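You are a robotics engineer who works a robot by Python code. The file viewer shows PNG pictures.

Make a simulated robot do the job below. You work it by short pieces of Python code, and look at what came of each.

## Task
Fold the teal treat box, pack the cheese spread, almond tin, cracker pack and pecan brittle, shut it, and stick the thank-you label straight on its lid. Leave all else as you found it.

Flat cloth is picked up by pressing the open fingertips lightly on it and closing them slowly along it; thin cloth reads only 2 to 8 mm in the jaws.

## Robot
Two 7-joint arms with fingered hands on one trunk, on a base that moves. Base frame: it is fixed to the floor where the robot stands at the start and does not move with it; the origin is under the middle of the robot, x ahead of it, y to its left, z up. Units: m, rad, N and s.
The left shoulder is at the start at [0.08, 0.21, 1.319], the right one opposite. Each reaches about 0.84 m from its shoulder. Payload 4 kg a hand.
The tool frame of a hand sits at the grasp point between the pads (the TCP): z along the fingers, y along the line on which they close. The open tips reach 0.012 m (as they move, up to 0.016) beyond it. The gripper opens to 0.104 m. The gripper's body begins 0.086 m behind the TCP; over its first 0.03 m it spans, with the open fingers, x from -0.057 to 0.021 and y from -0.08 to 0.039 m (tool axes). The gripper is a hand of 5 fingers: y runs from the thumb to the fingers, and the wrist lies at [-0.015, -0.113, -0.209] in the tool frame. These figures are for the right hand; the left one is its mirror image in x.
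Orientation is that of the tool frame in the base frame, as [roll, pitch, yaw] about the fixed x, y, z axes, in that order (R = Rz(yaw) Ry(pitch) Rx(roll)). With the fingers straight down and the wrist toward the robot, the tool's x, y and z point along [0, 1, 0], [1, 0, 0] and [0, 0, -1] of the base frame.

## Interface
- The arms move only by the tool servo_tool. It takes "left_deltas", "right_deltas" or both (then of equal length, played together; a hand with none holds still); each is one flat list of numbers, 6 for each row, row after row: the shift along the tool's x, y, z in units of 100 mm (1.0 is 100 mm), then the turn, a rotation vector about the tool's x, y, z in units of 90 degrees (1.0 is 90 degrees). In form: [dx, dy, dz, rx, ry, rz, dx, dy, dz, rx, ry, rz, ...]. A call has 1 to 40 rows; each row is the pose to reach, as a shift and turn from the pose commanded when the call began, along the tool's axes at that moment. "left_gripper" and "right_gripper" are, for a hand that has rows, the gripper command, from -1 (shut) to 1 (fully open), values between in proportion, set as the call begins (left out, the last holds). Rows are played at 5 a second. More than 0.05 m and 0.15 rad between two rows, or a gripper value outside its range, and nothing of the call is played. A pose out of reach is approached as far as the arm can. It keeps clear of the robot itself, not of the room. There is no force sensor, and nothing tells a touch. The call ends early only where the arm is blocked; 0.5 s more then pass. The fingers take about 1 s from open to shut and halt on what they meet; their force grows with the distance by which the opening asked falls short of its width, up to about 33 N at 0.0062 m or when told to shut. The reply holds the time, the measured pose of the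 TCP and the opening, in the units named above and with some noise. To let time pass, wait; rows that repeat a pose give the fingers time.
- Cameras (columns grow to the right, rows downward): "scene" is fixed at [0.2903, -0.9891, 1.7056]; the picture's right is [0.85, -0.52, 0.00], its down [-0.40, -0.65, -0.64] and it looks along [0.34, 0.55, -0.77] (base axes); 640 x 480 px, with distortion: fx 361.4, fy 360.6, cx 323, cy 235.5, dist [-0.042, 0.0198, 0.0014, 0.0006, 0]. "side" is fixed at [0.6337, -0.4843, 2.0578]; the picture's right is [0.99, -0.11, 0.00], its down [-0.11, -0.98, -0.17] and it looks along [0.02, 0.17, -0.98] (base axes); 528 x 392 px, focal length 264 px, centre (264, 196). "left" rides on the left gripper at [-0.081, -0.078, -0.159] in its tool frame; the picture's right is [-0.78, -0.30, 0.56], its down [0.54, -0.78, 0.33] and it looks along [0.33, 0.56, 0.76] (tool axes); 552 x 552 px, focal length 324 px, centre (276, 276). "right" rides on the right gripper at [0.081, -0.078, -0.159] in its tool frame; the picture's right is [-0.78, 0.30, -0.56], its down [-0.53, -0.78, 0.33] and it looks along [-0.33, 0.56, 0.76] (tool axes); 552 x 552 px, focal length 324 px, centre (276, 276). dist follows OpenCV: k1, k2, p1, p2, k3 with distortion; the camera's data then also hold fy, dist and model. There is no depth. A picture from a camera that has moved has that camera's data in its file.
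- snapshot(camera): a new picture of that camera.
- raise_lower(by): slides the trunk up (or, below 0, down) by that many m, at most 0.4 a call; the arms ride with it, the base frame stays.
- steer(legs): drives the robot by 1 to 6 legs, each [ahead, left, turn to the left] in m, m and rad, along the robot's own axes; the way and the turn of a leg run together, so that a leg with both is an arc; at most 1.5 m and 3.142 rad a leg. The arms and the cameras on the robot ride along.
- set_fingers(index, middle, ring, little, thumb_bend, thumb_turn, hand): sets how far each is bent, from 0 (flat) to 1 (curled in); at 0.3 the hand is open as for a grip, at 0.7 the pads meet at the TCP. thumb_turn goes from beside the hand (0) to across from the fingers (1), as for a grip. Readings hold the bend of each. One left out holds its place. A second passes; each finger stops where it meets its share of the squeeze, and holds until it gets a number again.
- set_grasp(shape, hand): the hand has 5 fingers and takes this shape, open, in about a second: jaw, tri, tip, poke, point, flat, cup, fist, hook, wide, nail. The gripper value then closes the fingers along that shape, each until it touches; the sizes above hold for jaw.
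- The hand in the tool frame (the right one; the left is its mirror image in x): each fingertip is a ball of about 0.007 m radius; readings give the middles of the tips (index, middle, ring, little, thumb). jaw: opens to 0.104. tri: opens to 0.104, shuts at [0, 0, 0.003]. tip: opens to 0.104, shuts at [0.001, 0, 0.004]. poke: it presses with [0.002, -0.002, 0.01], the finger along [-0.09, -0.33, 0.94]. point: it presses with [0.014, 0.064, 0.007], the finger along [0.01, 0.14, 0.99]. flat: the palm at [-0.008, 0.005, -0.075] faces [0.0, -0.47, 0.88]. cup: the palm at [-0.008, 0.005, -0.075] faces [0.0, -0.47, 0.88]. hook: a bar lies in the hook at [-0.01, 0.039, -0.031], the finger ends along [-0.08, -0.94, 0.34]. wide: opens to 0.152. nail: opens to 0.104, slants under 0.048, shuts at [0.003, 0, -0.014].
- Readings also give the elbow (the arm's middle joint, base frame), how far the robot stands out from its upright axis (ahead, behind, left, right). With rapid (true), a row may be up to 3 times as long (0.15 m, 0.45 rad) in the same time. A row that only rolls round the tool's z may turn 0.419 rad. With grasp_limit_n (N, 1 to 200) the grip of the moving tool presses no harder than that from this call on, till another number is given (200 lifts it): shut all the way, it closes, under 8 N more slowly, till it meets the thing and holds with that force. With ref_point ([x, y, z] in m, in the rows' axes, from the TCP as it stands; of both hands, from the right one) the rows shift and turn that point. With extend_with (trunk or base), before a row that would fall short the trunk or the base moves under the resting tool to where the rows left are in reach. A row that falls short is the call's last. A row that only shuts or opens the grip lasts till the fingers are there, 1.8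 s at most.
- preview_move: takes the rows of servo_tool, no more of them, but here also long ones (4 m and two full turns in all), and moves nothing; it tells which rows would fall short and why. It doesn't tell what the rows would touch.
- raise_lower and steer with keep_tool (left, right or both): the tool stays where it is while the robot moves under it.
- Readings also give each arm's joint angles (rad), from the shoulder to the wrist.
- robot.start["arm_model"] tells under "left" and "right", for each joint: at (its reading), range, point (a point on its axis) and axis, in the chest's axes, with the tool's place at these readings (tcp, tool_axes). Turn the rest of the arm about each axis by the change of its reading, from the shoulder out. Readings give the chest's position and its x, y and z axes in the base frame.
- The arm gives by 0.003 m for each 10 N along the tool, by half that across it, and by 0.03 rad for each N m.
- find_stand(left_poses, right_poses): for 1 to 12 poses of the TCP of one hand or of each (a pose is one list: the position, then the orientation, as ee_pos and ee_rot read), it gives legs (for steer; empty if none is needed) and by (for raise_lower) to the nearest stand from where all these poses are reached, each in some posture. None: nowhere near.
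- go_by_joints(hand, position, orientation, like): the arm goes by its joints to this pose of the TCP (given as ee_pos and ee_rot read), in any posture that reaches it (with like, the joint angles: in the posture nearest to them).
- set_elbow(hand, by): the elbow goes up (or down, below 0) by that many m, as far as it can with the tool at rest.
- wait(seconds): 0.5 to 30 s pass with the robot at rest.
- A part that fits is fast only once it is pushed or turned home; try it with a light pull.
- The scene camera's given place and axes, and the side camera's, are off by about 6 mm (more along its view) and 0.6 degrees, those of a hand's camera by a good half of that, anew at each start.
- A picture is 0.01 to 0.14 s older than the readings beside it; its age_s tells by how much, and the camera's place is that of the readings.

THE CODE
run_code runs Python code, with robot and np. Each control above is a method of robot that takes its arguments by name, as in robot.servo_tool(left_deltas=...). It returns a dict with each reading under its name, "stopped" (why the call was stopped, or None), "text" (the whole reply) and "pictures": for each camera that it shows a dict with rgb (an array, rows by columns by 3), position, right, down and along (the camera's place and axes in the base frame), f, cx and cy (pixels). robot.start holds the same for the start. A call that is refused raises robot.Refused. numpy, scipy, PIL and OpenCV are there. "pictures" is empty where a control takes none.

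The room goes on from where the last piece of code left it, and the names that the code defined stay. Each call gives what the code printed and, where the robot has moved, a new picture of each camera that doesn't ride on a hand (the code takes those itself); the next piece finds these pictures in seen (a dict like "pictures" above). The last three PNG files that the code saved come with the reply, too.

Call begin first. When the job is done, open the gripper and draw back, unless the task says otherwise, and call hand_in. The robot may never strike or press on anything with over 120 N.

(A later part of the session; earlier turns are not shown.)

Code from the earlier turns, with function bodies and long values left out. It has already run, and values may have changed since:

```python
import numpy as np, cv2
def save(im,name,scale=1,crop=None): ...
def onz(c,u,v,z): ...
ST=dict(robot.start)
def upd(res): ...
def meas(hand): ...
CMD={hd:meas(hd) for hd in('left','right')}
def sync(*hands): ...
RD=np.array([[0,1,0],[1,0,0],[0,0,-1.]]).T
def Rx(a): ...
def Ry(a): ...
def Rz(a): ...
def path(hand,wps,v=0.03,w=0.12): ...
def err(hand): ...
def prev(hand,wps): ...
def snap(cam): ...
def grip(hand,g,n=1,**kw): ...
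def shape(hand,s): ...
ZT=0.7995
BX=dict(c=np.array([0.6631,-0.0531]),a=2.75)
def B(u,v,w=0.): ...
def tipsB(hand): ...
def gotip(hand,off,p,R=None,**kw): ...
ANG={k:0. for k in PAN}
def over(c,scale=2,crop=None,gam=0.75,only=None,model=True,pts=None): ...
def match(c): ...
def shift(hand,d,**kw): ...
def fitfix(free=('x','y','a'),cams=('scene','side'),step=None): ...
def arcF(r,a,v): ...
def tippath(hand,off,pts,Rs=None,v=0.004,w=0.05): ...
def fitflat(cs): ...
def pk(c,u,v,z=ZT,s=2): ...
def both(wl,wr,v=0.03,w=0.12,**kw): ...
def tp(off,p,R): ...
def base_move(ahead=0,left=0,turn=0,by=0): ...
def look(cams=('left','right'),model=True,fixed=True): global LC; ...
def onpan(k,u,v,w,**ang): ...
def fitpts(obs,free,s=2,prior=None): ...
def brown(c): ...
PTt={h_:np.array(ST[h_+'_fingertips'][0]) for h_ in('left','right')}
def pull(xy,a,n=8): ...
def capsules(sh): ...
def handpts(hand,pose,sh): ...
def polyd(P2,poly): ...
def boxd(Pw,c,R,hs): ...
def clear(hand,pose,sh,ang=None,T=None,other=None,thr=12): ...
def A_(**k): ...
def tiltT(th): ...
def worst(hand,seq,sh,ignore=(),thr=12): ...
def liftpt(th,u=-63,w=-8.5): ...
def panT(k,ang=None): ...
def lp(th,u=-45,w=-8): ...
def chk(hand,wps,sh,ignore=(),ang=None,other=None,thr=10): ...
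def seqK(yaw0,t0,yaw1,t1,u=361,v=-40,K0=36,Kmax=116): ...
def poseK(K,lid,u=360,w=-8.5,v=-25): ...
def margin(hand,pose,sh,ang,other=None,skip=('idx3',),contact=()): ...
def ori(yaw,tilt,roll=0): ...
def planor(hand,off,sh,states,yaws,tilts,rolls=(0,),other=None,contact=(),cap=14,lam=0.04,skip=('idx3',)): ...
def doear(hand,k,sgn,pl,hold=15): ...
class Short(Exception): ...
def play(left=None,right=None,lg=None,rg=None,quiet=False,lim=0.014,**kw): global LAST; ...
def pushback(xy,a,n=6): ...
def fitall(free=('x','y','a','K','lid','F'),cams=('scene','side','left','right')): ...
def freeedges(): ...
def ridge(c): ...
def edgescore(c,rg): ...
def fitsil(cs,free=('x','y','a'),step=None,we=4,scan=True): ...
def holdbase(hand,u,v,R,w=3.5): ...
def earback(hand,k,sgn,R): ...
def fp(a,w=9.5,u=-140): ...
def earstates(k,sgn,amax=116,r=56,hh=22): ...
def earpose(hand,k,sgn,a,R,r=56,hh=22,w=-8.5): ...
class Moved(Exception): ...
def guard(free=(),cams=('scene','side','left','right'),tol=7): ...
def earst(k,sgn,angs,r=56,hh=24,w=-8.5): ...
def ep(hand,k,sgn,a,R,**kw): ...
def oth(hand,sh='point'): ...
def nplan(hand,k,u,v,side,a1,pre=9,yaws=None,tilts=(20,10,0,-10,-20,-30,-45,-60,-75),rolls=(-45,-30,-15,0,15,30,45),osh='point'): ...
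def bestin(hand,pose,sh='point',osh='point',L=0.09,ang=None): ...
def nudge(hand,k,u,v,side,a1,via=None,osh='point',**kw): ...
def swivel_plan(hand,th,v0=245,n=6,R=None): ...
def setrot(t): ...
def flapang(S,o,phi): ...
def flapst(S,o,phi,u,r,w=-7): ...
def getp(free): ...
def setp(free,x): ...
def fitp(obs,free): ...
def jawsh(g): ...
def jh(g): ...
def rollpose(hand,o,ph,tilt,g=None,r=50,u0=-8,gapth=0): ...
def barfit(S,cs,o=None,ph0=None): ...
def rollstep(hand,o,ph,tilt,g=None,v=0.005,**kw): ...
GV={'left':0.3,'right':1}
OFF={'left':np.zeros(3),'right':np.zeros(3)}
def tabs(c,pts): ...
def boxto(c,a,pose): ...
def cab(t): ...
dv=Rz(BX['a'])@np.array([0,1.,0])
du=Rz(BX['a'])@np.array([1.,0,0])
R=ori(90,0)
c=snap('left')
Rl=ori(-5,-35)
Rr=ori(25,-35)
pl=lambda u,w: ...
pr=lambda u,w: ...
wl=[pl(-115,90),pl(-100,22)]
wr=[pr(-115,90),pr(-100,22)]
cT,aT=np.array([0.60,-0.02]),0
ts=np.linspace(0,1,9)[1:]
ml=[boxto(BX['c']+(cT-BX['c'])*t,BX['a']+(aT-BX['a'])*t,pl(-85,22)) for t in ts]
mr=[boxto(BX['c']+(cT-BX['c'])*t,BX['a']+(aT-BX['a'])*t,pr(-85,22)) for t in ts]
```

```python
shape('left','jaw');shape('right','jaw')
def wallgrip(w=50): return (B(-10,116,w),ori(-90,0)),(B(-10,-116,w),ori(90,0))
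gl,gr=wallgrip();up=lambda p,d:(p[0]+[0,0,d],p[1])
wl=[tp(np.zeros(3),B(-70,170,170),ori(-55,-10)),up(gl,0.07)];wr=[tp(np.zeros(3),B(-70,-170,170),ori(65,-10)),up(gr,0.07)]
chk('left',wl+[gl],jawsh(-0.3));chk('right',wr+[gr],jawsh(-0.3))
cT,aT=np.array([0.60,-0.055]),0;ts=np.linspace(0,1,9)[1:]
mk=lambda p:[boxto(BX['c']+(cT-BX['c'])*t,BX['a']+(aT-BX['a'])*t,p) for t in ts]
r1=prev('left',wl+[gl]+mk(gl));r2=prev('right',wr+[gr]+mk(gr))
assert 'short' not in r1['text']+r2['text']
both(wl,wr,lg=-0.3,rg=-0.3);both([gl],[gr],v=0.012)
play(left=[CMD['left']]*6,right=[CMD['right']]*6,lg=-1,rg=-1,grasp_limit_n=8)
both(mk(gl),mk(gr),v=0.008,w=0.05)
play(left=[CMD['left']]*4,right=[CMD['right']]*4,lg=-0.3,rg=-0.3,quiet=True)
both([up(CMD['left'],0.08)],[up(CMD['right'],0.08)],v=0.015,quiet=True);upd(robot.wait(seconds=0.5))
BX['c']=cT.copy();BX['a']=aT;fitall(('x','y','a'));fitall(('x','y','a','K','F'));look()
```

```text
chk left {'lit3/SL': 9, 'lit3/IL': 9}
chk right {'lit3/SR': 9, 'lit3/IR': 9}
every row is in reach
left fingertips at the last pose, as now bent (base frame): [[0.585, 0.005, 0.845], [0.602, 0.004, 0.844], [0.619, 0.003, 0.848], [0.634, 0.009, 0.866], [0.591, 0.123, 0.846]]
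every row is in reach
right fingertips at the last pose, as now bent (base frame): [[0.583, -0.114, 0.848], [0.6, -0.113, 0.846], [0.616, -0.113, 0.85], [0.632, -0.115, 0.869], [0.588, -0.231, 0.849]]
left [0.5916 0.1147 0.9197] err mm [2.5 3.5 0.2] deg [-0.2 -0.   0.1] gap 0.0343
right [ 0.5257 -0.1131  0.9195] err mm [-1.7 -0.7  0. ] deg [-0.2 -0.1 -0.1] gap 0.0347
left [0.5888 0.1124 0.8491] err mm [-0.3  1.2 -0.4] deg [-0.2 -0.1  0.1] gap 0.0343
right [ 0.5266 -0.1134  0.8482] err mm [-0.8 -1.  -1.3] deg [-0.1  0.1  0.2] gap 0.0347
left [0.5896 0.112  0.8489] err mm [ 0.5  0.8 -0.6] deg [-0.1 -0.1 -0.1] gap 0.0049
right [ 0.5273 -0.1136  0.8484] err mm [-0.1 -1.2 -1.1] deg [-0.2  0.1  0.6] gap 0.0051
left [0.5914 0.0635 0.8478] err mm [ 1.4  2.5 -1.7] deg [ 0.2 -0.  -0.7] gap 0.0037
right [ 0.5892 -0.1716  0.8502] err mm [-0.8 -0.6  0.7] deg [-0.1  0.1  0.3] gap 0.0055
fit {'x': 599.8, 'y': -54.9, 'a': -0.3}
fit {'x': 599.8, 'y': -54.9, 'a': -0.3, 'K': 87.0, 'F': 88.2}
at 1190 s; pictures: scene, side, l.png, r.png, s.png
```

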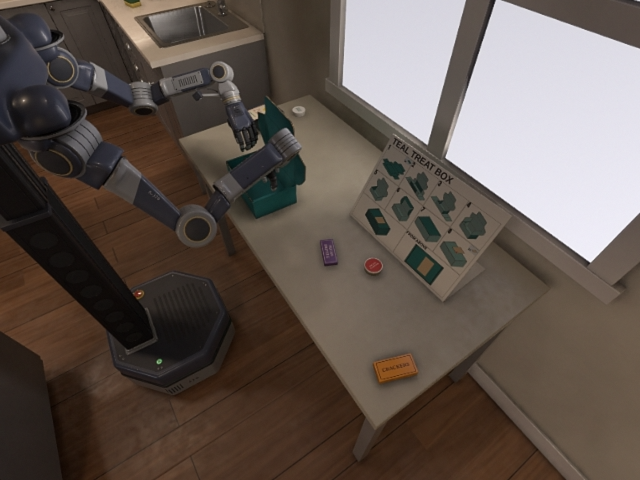

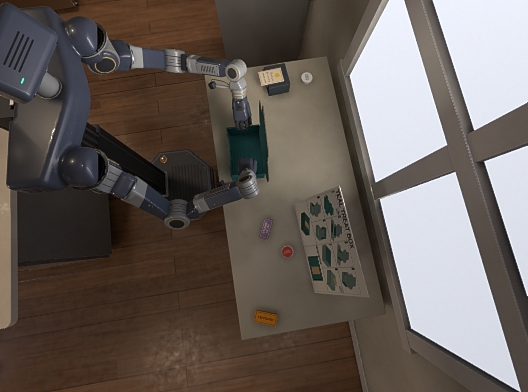

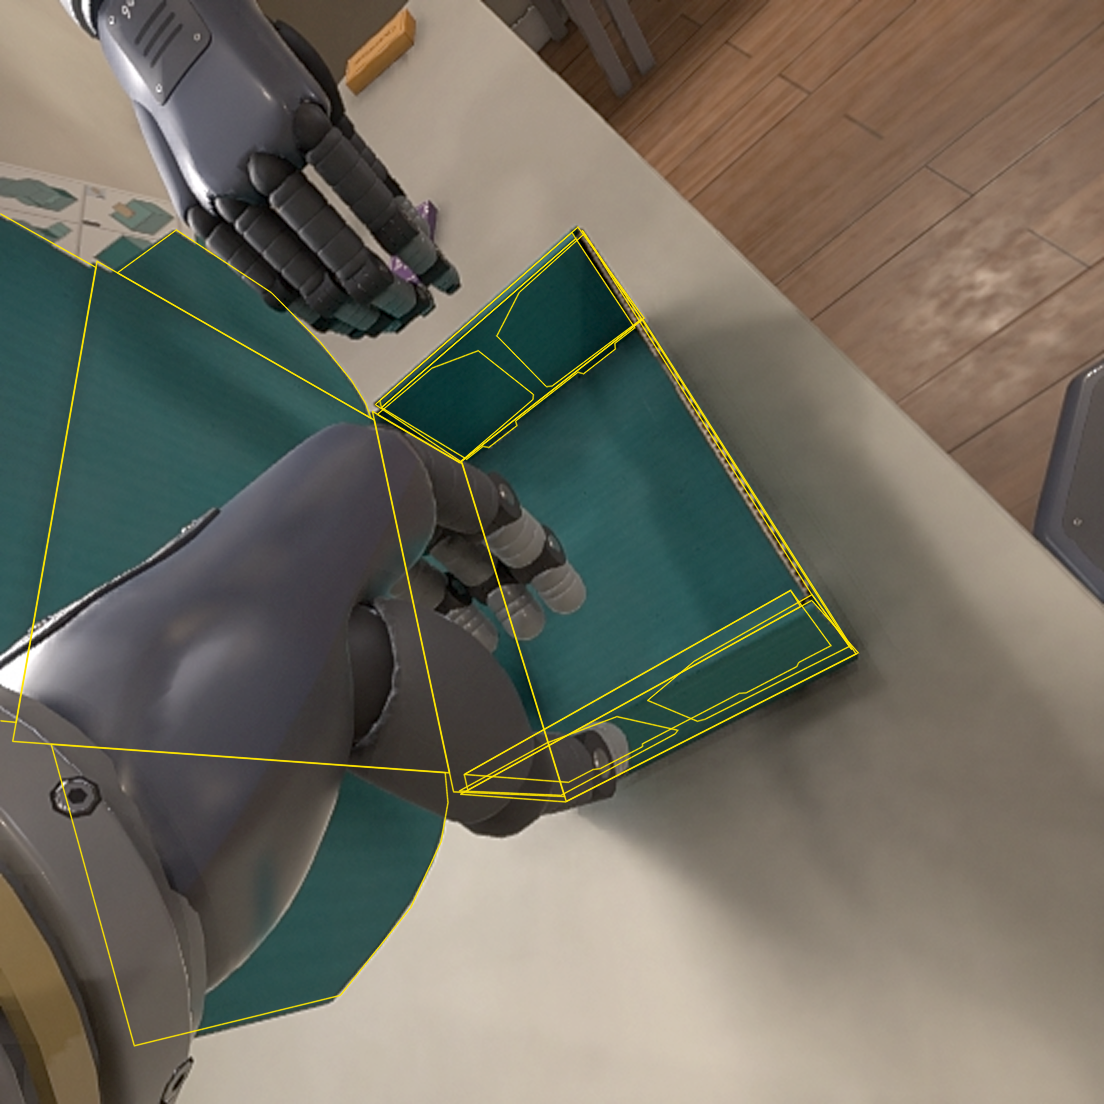

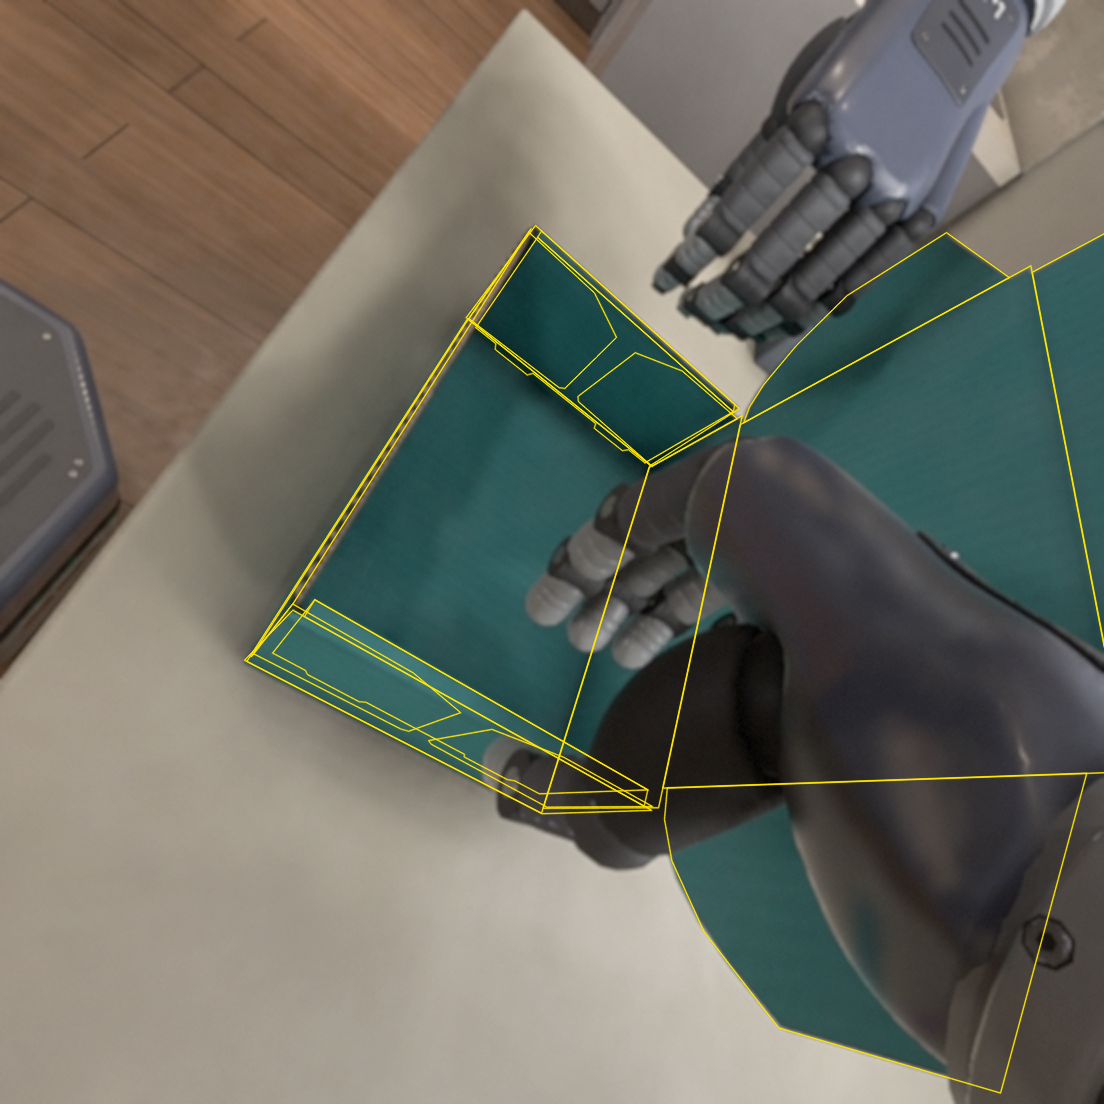

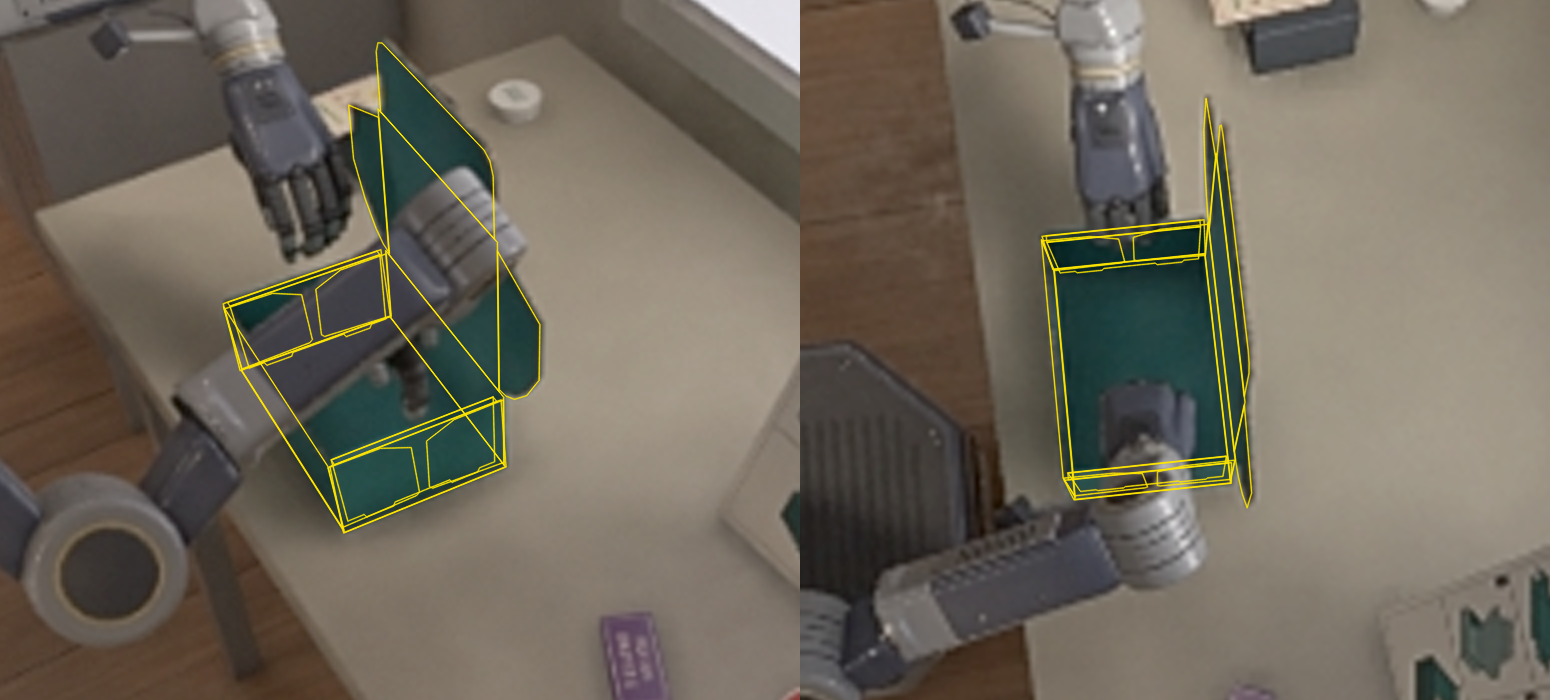

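```python
RW=lambda yaw,tilt=0,roll=0: Rz(yaw)@Rx(roll)@Ry(tilt)@RD
wl=[(np.array([0.56,0.14,1.0]),RW(-55)),(np.array([0.62,0.26,1.02]),RW(-5,-20))]
wr=[(np.array([0.54,-0.24,0.99]),RW(55)),(np.array([0.56,-0.40,0.98]),RW(5,0))]
chk('left',wl,'jaw');chk('right',wr,'jaw');r1=prev('left',wl);r2=prev('right',wr);assert 'short' not in r1['text']+r2['text']
both(wl,wr);upd(robot.wait(seconds=0.5));look(model=False,fixed=False);CA=dict(LC)
```

```text
chk left {}
chk right {}
every row is in reach
left fingertips at the last pose, as now bent (base frame): [[0.645, 0.254, 1.024], [0.647, 0.271, 1.024], [0.648, 0.287, 1.028], [0.647, 0.303, 1.04], [0.598, 0.264, 1.007]]
every row is in reach
right fingertips at the last pose, as now bent (base frame): [[0.583, -0.394, 0.977], [0.585, -0.411, 0.977], [0.587, -0.425, 0.981], [0.59, -0.44, 0.993], [0.533, -0.404, 0.978]]
left [0.6222 0.2605 1.0177] err mm [ 2.2  0.5 -2.3] deg [ 0.1  0.2 -0. ] gap 0.0346
right [ 0.5574 -0.4004  0.9783] err mm [-2.6 -0.4 -1.7] deg [-0.  -0.1  0.1] gap 0.0351
at 1195 s; pictures: scene, side, l.png, r.png
```

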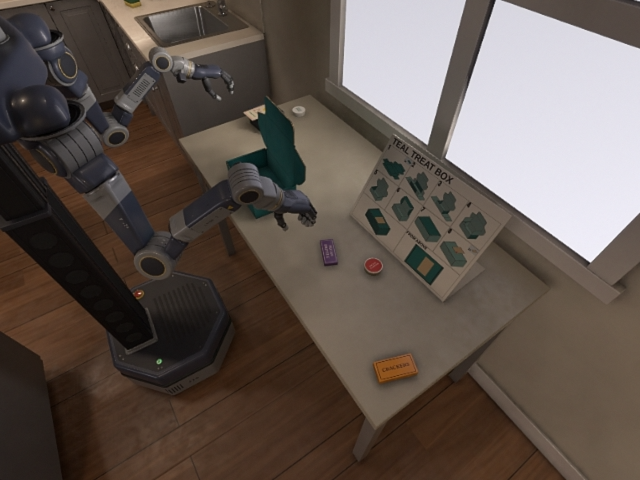

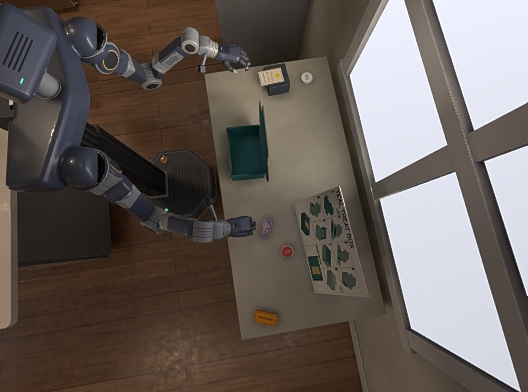

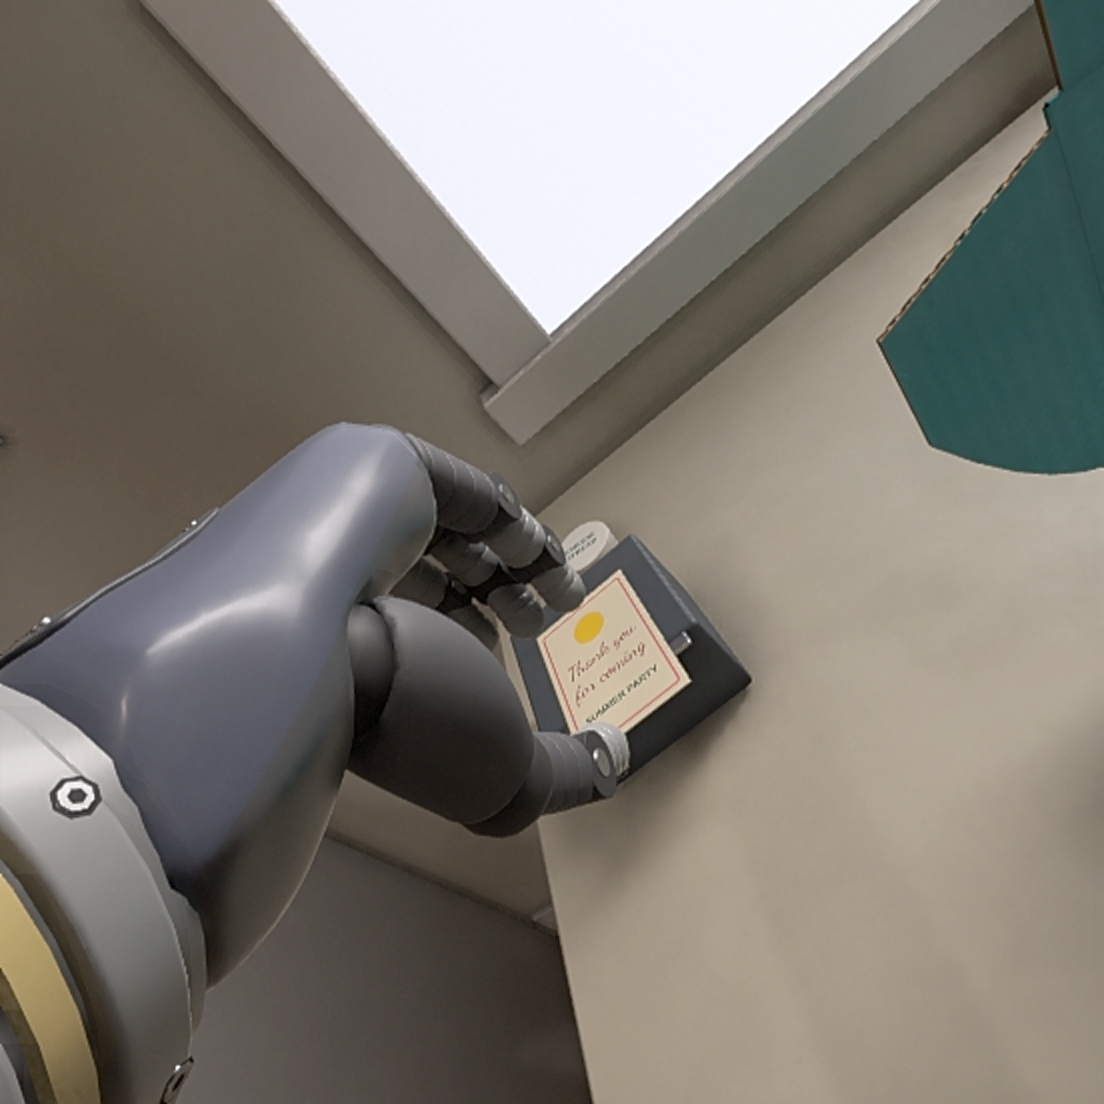

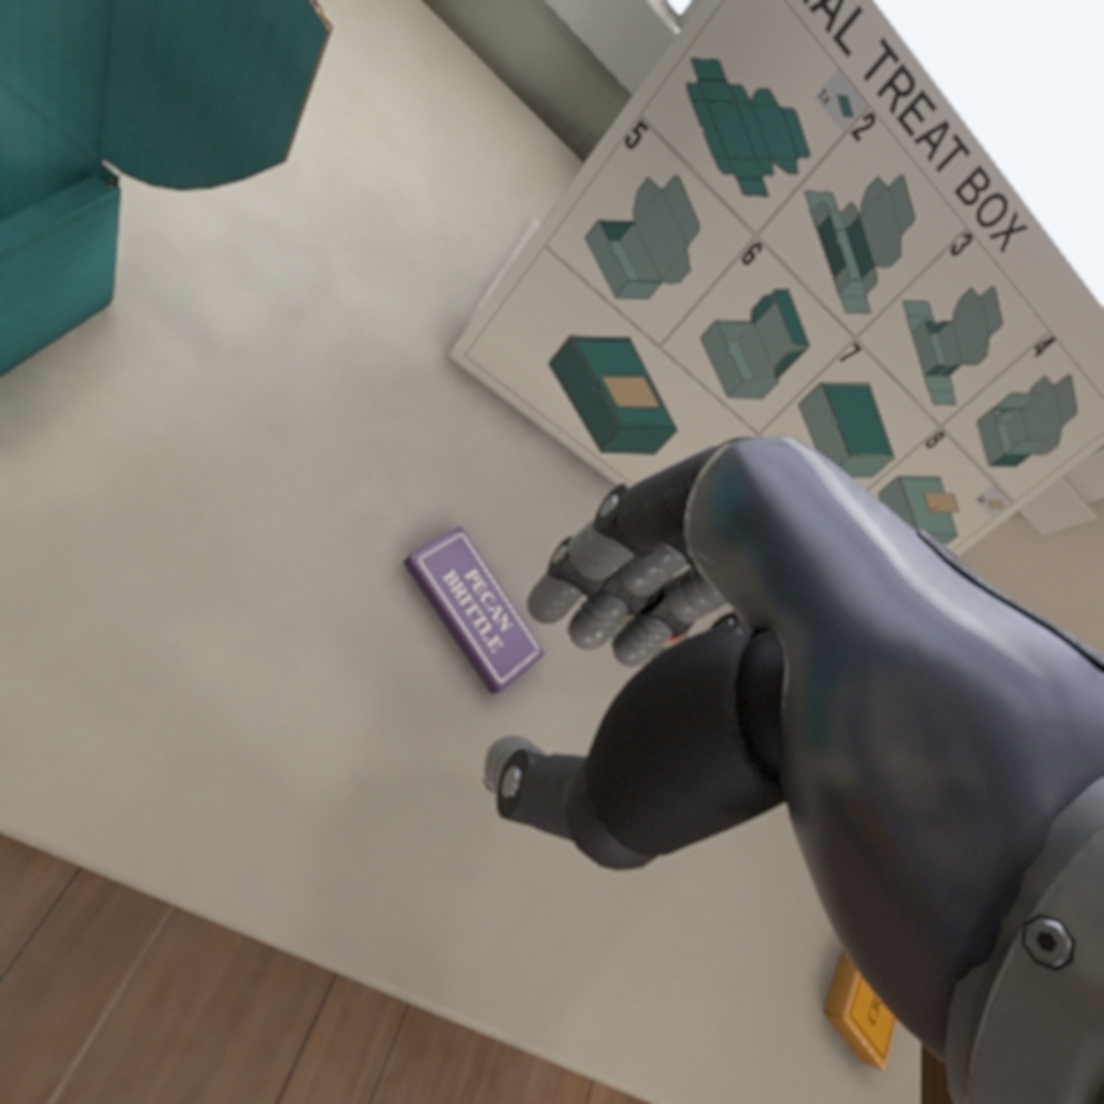

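```python
wl=[(np.array([0.55,0.20,1.08]),RW(-5,-10))];wr=[(np.array([0.42,-0.45,1.07]),RW(-20,0))]
r1=prev('left',wl);r2=prev('right',wr);assert 'short' not in r1['text']+r2['text']
both(wl,wr,lg=1)
def drive(ahead,left,turn=0,by=0):
    if ahead or left or turn: r=upd(robot.steer(legs=[[ahead,left,turn]]));print(r['stopped'])
    if by: r=upd(robot.raise_lower(by=by));print(r['stopped'])
    upd(robot.wait(seconds=0.5));sync('left');sync('right');print(ST['robot x, y, heading'],ST['chest position'],ST['left_elbow'],ST['right_elbow'])
drive(0.125,0.08,0,-0.08)
wl=[(np.array([0.84,0.33,0.99]),RW(0,-10))];chk('left',wl,'jaw');r1=prev('left',wl+[(np.array([0.9535,0.32,0.81]),RW(0,-10))])
```

```text
every row is in reach
left fingertips at the last pose, as now bent (base frame): [[0.575, 0.194, 1.079], [0.577, 0.21, 1.079], [0.579, 0.227, 1.083], [0.58, 0.242, 1.095], [0.526, 0.204, 1.071]]
every row is in reach
right fingertips at the last pose, as now bent (base frame): [[0.444, -0.455, 1.067], [0.438, -0.471, 1.067], [0.434, -0.485, 1.071], [0.431, -0.5, 1.083], [0.394, -0.443, 1.068]]
left [0.5509 0.2043 1.0765] err mm [ 0.9  4.3 -3.5] deg [-0.1 -0.1  0.1] gap 0.1014
right [ 0.4168 -0.4498  1.0696] err mm [-3.2  0.2 -0.4] deg [-0.1 -0.3 -0.1] gap 0.0351
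None
None
[0.1945, 0.0743, 0.002] [0.198, 0.0702, 1.1923] [0.3773, 0.4049, 0.9387] [0.3087, -0.2824, 0.929]
chk left {}
every row is in reach
left fingertips at the last pose, as now bent (base frame): [[1.012, 0.314, 0.817], [1.012, 0.331, 0.816], [1.013, 0.348, 0.82], [1.006, 0.363, 0.838], [0.895, 0.321, 0.797]]
at 1200 s; pictures: scene, side
```

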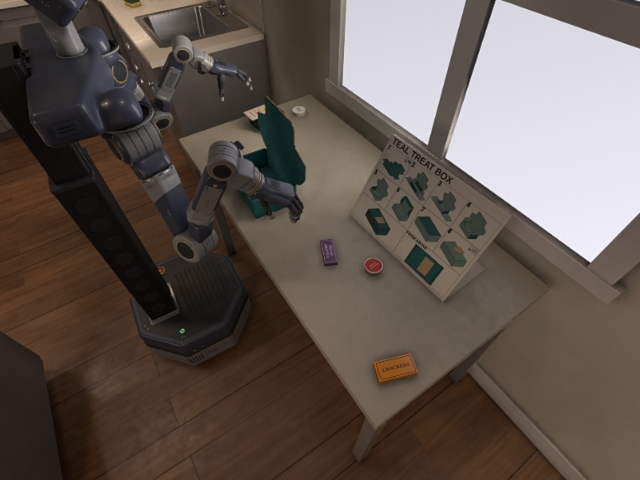

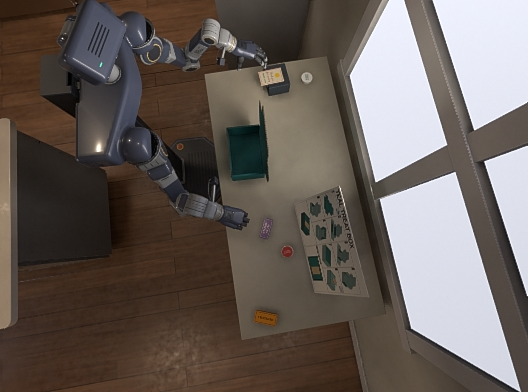

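```python
play(left=path('left',[(np.array([0.86,0.33,0.99]),RW(0,-5))]));upd(robot.wait(seconds=0.5));c1=snap('left')
play(left=path('left',[(np.array([0.93,0.35,0.92]),RW(0,0))]));upd(robot.wait(seconds=0.5));c2=snap('left')
save(over(c1,2,model=False),'a.png');save(over(c2,2,model=False),'l.png');print(ST['left_elbow'],ST['chest position'])
```

```text
left [0.8595 0.3297 0.9906] err mm [-0.5 -0.3  0.6] deg [-0.  -0.  -0.2] gap 0.1014
left [0.9294 0.3522 0.9217] err mm [-0.6  2.2  1.7] deg [ 0.2  0.3 -0.4] gap 0.1014
[0.5213, 0.3866, 1.057] [0.1991, 0.0713, 1.1891]
at 1204 s; pictures: scene, side, a.png, l.png
```

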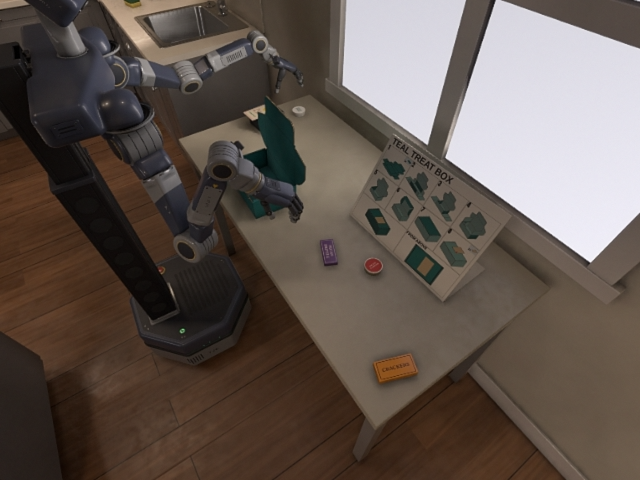

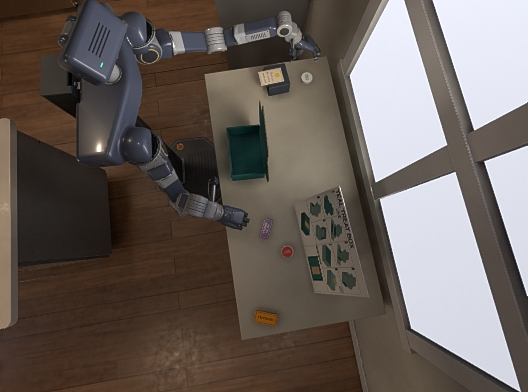

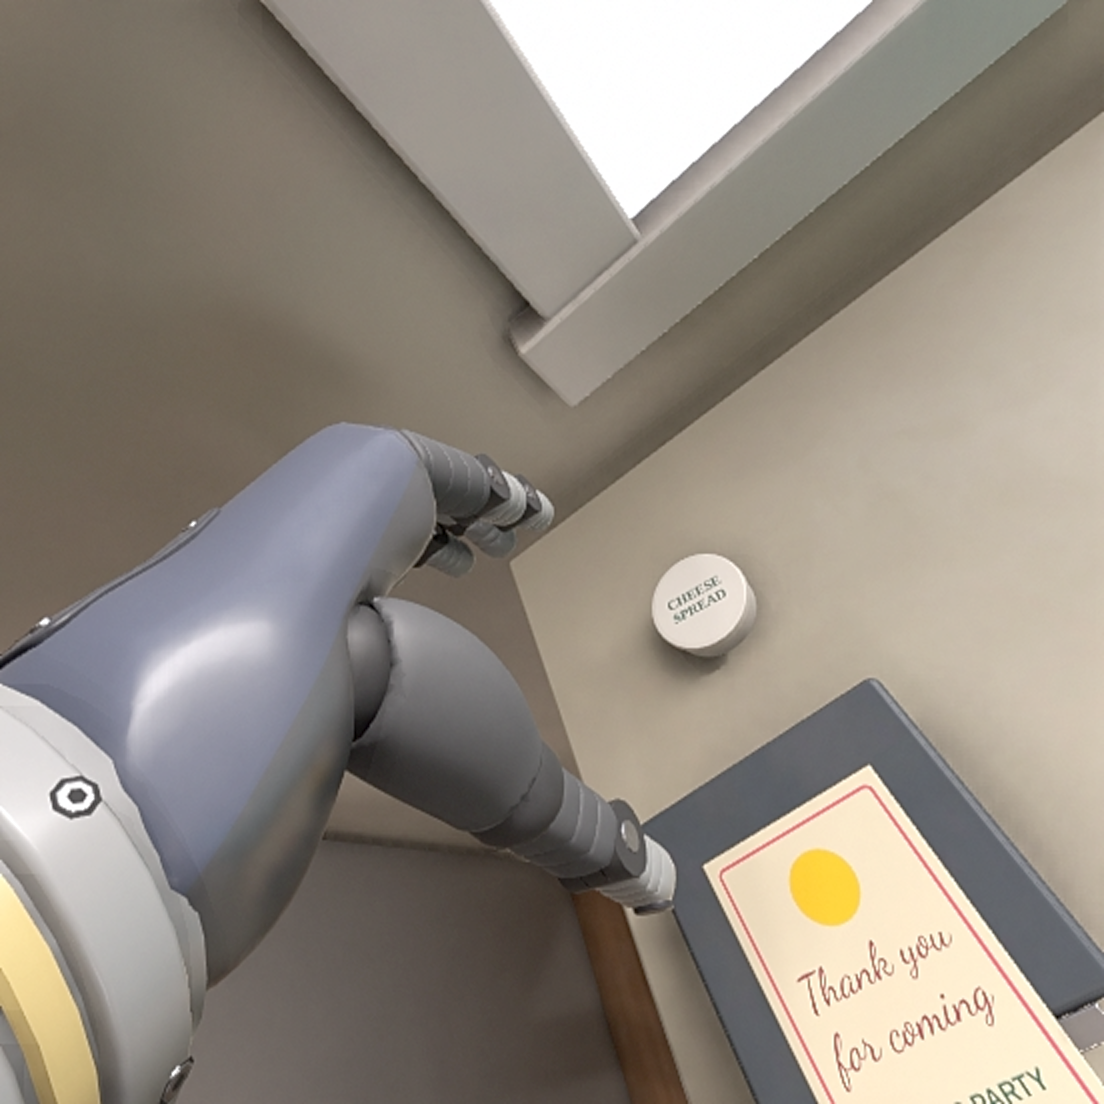

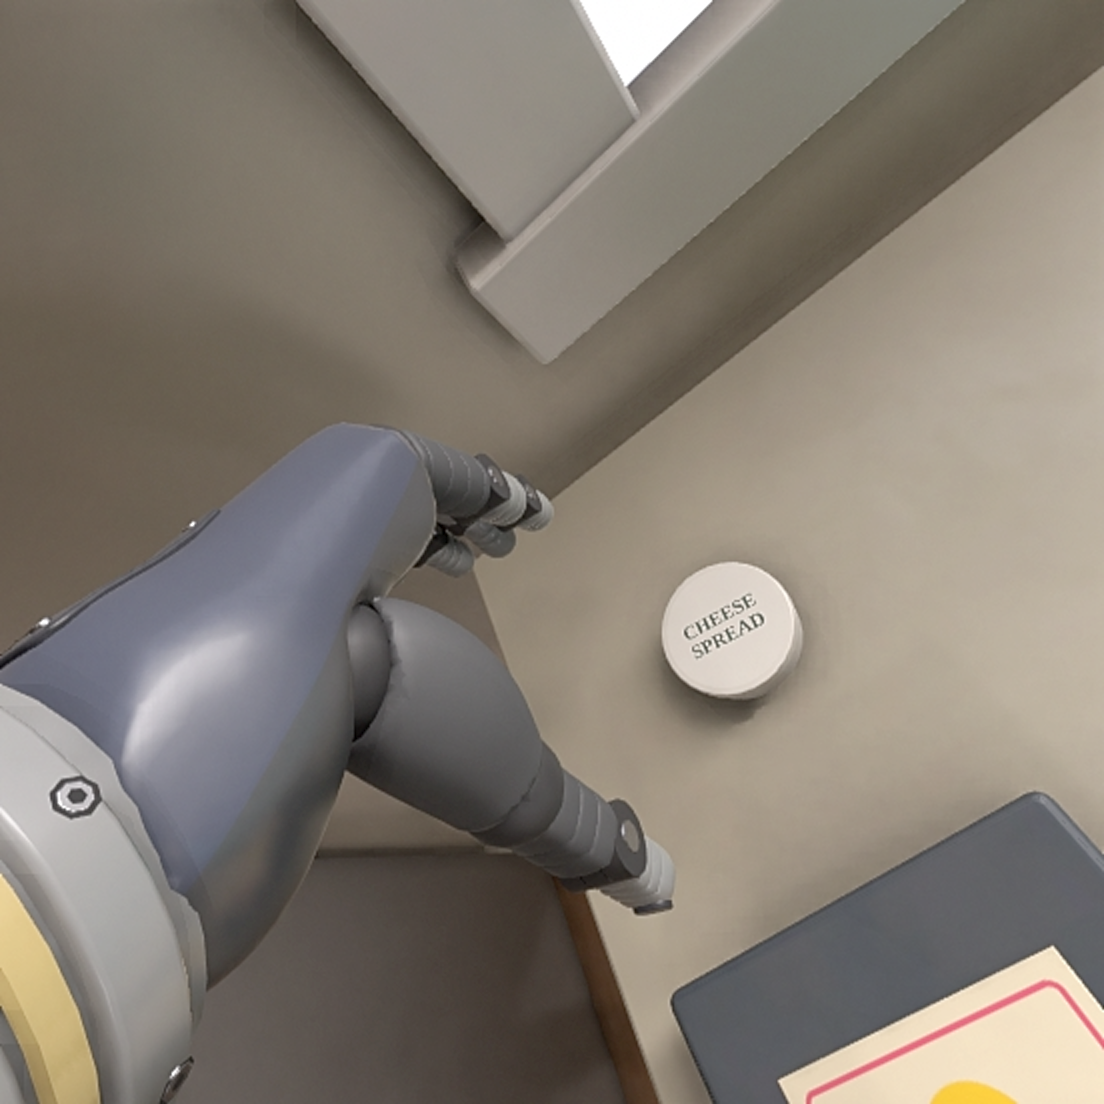

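```python
def rays_pt(obs):
    A=np.zeros((3,3));b=np.zeros(3);L=[]
    for c,(u,v) in obs:
        o=np.array(c['position']);d=onz(c,u/2-0.25,v/2-0.25,0.0)-o;d/=np.linalg.norm(d);M=np.eye(3)-np.outer(d,d);A+=M;b+=M@o;L.append((o,M))
    p=np.linalg.solve(A,b);return p,[round(float(np.linalg.norm(M@(p-o)))*1000,1) for o,M in L]
print(rays_pt([(c1,(699,602)),(c2,(728,629)),(CA['left'],(583,545))]))
def circ(c,pts,z):
    P=np.array([onz(c,u/2-.25,v/2-.25,z)[:2] for u,v in pts]);s=np.linalg.lstsq(np.c_[2*P,np.ones(len(P))],(P**2).sum(1),rcond=None)[0];return s[:2],np.sqrt(s[2]+s[:2]@s[:2])
for z in(0.82,0.825,0.83):
    print(z,circ(c1,[(652,608),(700,554),(747,598),(697,649),(668,568),(735,632)],z),circ(c2,[(662,635),(730,562),(795,625),(727,695),(680,582),(778,672)],z))
for nm,p in(('disp back right',[(c1,(875,680)),(c2,(1042,793))]),('disp back left',[(c2,(671,998))]),('label BR',[(c1,(870,766)),(c2,(1053,947)),(CA['left'],(620,569))]),('label BL',[(c1,(703,867)),(c2,(778,1080)),(CA['left'],(536,637))])):
    print(nm,rays_pt(p) if len(p)>1 else onz(p[0][0],p[0][1][0]/2,p[0][1][1]/2,0.872))
```

```text
(array([0.9529, 0.321 , 0.8241]), [1.6, 0.0, 1.6])
0.82 (array([0.9565, 0.3237]), np.float64(0.029616471642019467)) (array([0.9566, 0.3226]), np.float64(0.029341372024163374))
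0.825 (array([0.9536, 0.3226]), np.float64(0.02915863351594971)) (array([0.9545, 0.3216]), np.float64(0.028782851068577316))
0.83 (array([0.9507, 0.3214]), np.float64(0.028700795389859344)) (array([0.9525, 0.3206]), np.float64(0.028224330112976648))
disp back right (array([0.8557, 0.2626, 0.8709]), [0.7, 0.7])
disp back left [0.8427 0.3784 0.872 ]
label BR (array([0.8272, 0.2798, 0.8762]), [0.9, 0.2, 0.7])
label BL (array([0.8187, 0.3545, 0.8778]), [1.0, 0.5, 0.5])
at 1204 s; pictures: none, as the robot has not moved
```

```python
shape('left','tri');grip('left',0.65,2);print(np.round(np.array(ST['left_fingertips'])*1000),ST['left_finger_gap'])
Rg=RW(0,0);pc=np.array([0.954,0.3218,0]);tg=pc-Rg@np.array([0.002,0,0])+[0,0,ZT+0.015]
print(clear('left',(tg,Rg),'jaw',thr=30))
play(left=path('left',[(tg+[0,0,0.06],Rg)],v=0.015));upd(robot.wait(seconds=0.5));e=err('left')[0]
play(left=path('left',[(tg-e,Rg)],v=0.008));upd(robot.wait(seconds=0.5));print(meas('left')[0]-tg,ST['left_elbow']);look(('left',),model=False,fixed=False)
```

```text
[[ -9.  50.   4.]
 [  9.  50.   4.]
 [ 25.  -7. -56.]
 [ 37.  -7. -62.]
 [  0. -51.   2.]] 0.0846
{'REACH': np.float64(0.591), 'idx3/table': 5, 'th3/table': 5, 'mid3/table': 5, 'ring3/table': 9, 'mid2/table': 17, 'idx2/table': 17, 'ring2/table': 21, 'lit3/table': 21, 'th2/table': 21}
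left [0.9545 0.3215 0.8748] err mm [0.5 1.7 0.3] deg [ 0.1  0.1 -0.2] gap 0.0842
left [0.9529 0.3182 0.8137] err mm [-0.6  0.2 -0.8] deg [ 0.1  0.1 -0.2] gap 0.0842
[-0.0011 -0.0016 -0.0008] [0.5386, 0.3373, 1.0547]
at 1211 s; pictures: scene, side, l.png
```

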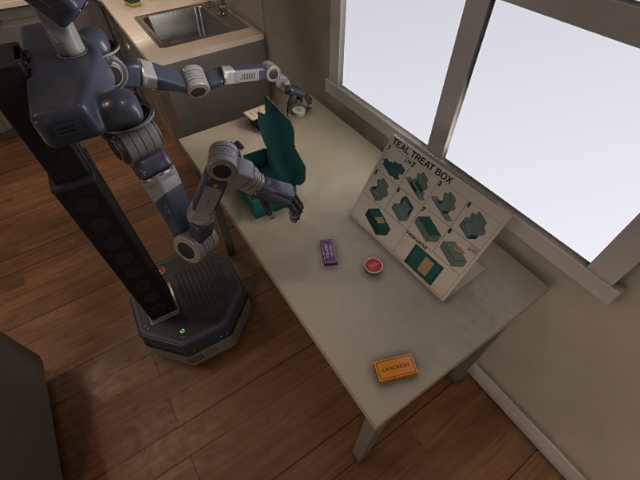

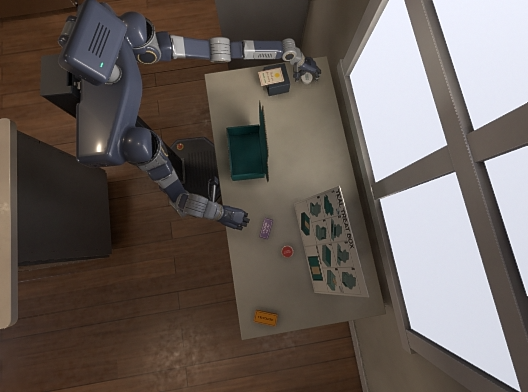

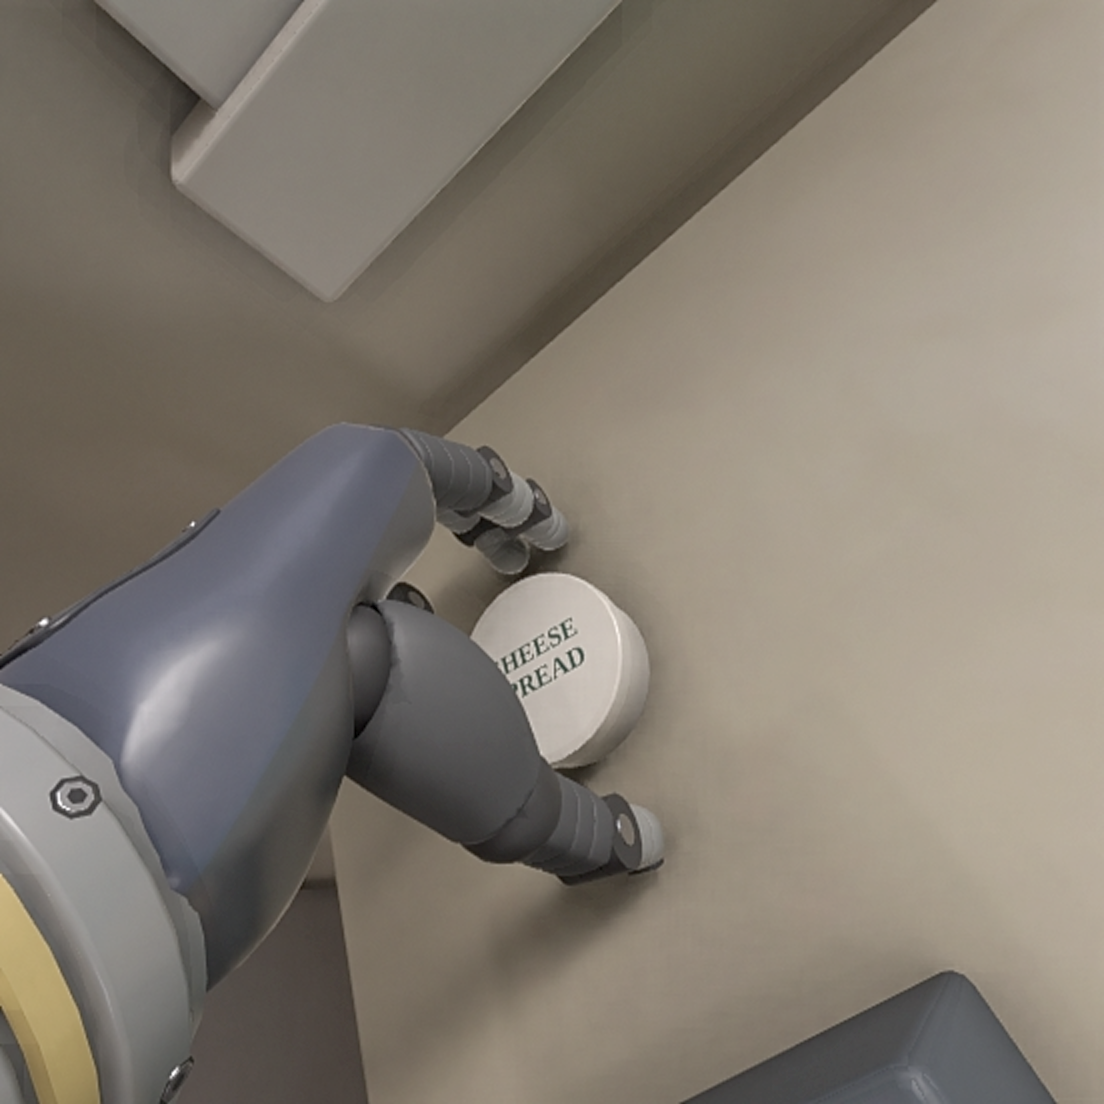

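```python
play(left=path('left',[(CMD['left'][0]+[0.001,0.003,0],None)],v=0.004),quiet=True)
grip('left',-1,7,grasp_limit_n=10);print(ST['left_finger_gap'],np.round(np.array(ST['left_fingertips'])*1000),err('left'))
zg=meas('left')[0][2]-ZT
play(left=path('left',[(CMD['left'][0]+[-0.003,0,0.03],None)],v=0.008));play(left=path('left',[(CMD['left'][0]+[-0.02,0,0.12],None)],v=0.02));print(zg);look(('left',),model=False,fixed=False)
```

```text
0.0485 [[ -9.  31.   4.]
 [  9.  32.   4.]
 [ 26.  -6. -64.]
 [ 36.  -6. -69.]
 [ -0. -32.   3.]] (array([-0.001 , -0.0003, -0.0002]), array([ 0.1147,  0.0336, -0.3321]))
left [0.9507 0.3207 0.8442] err mm [-0.8 -0.3 -0.3] deg [ 0.1 -0.  -0.3] gap 0.0484
left [0.9282 0.3216 0.9664] err mm [-3.3  0.6  1.9] deg [ 0.1  0.  -0.3] gap 0.0484
0.014800000000000035
at 1218 s; pictures: scene, side, l.png
```

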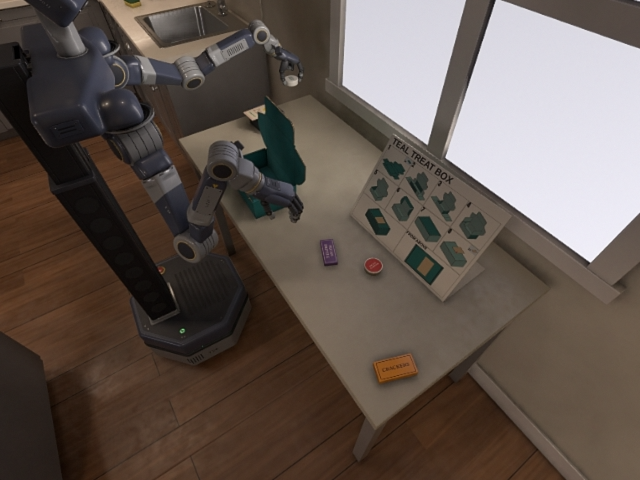

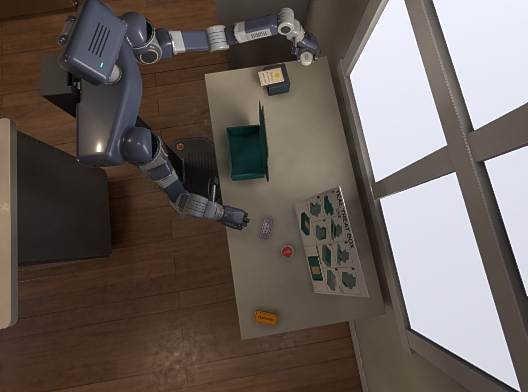

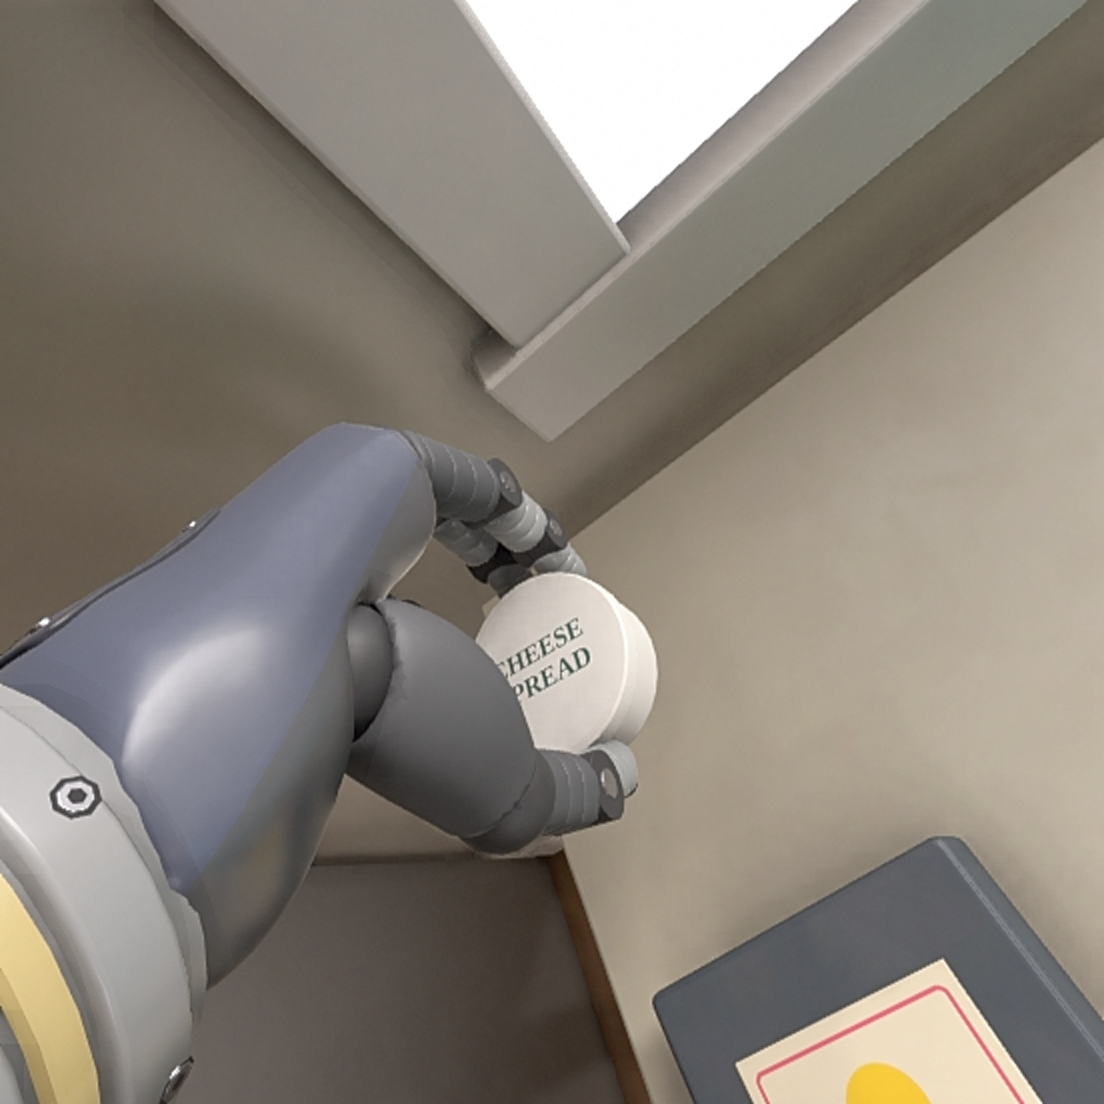

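```python
play(left=path('left',[(np.array([0.69,0.31,0.98]),RW(-10,0))],v=0.025))
drive(0,0,0,0.075);drive(-0.11,-0.125)
guard(('K','F'))
def trish(g): f,t=jawsh(g);return ([f[0],f[0],'curl','curl'],t)
def bestplace(hand,sh,target,w,yaws,rng=40,mmin=5):
    out=[]
    for y in yaws:
        for u in np.arange(target[0]-rng,target[0]+rng+1,4):
            for v in np.arange(target[1]-rng,target[1]+rng+1,4):
                out.append((np.hypot(u-target[0],v-target[1]),u,v,y))
    out.sort();res=[];seenY=set()
    for dd,u,v,y in out:
        if y in seenY: continue
        ok=True
        for hh in(0,40,85):
            cl=clear(hand,(B(u,v,w+hh),ori(y,0)),sh,thr=mmin)
            if any(k.split('/')[-1] not in('base','table') for k in cl if k!='REACH'): ok=False;break
        if ok:
            res.append((round(dd),u,v,y));seenY.add(y)
            if len(res)>=4: break
    return res
print(bestplace('left',trish(0.2),(40,66),18,range(-105,31,15),rng=44))
```

```text
left [0.6911 0.3109 0.9795] err mm [ 1.1  0.9 -0.5] deg [ 0.1  0.1 -0.1] gap 0.0478
None
[0.1945, 0.0743, 0.002] [0.1979, 0.0699, 1.2614] [0.4045, 0.4231, 1.033] [0.314, -0.2837, 1.0044]
None
[0.0853, -0.0564, 0.002] [0.0891, -0.0577, 1.2629] [0.297, 0.2989, 1.0336] [0.2052, -0.4131, 1.001]
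fit {'x': 600.5, 'y': -53.7, 'a': -0.8, 'K': 86.8, 'F': 88.7}
[(23, np.int64(20), np.int64(54), 0), (25, np.int64(16), np.int64(58), -30), (26, np.int64(20), np.int64(50), 15), (27, np.int64(16), np.int64(54), -15)]
at 1225 s; pictures: scene, side
```

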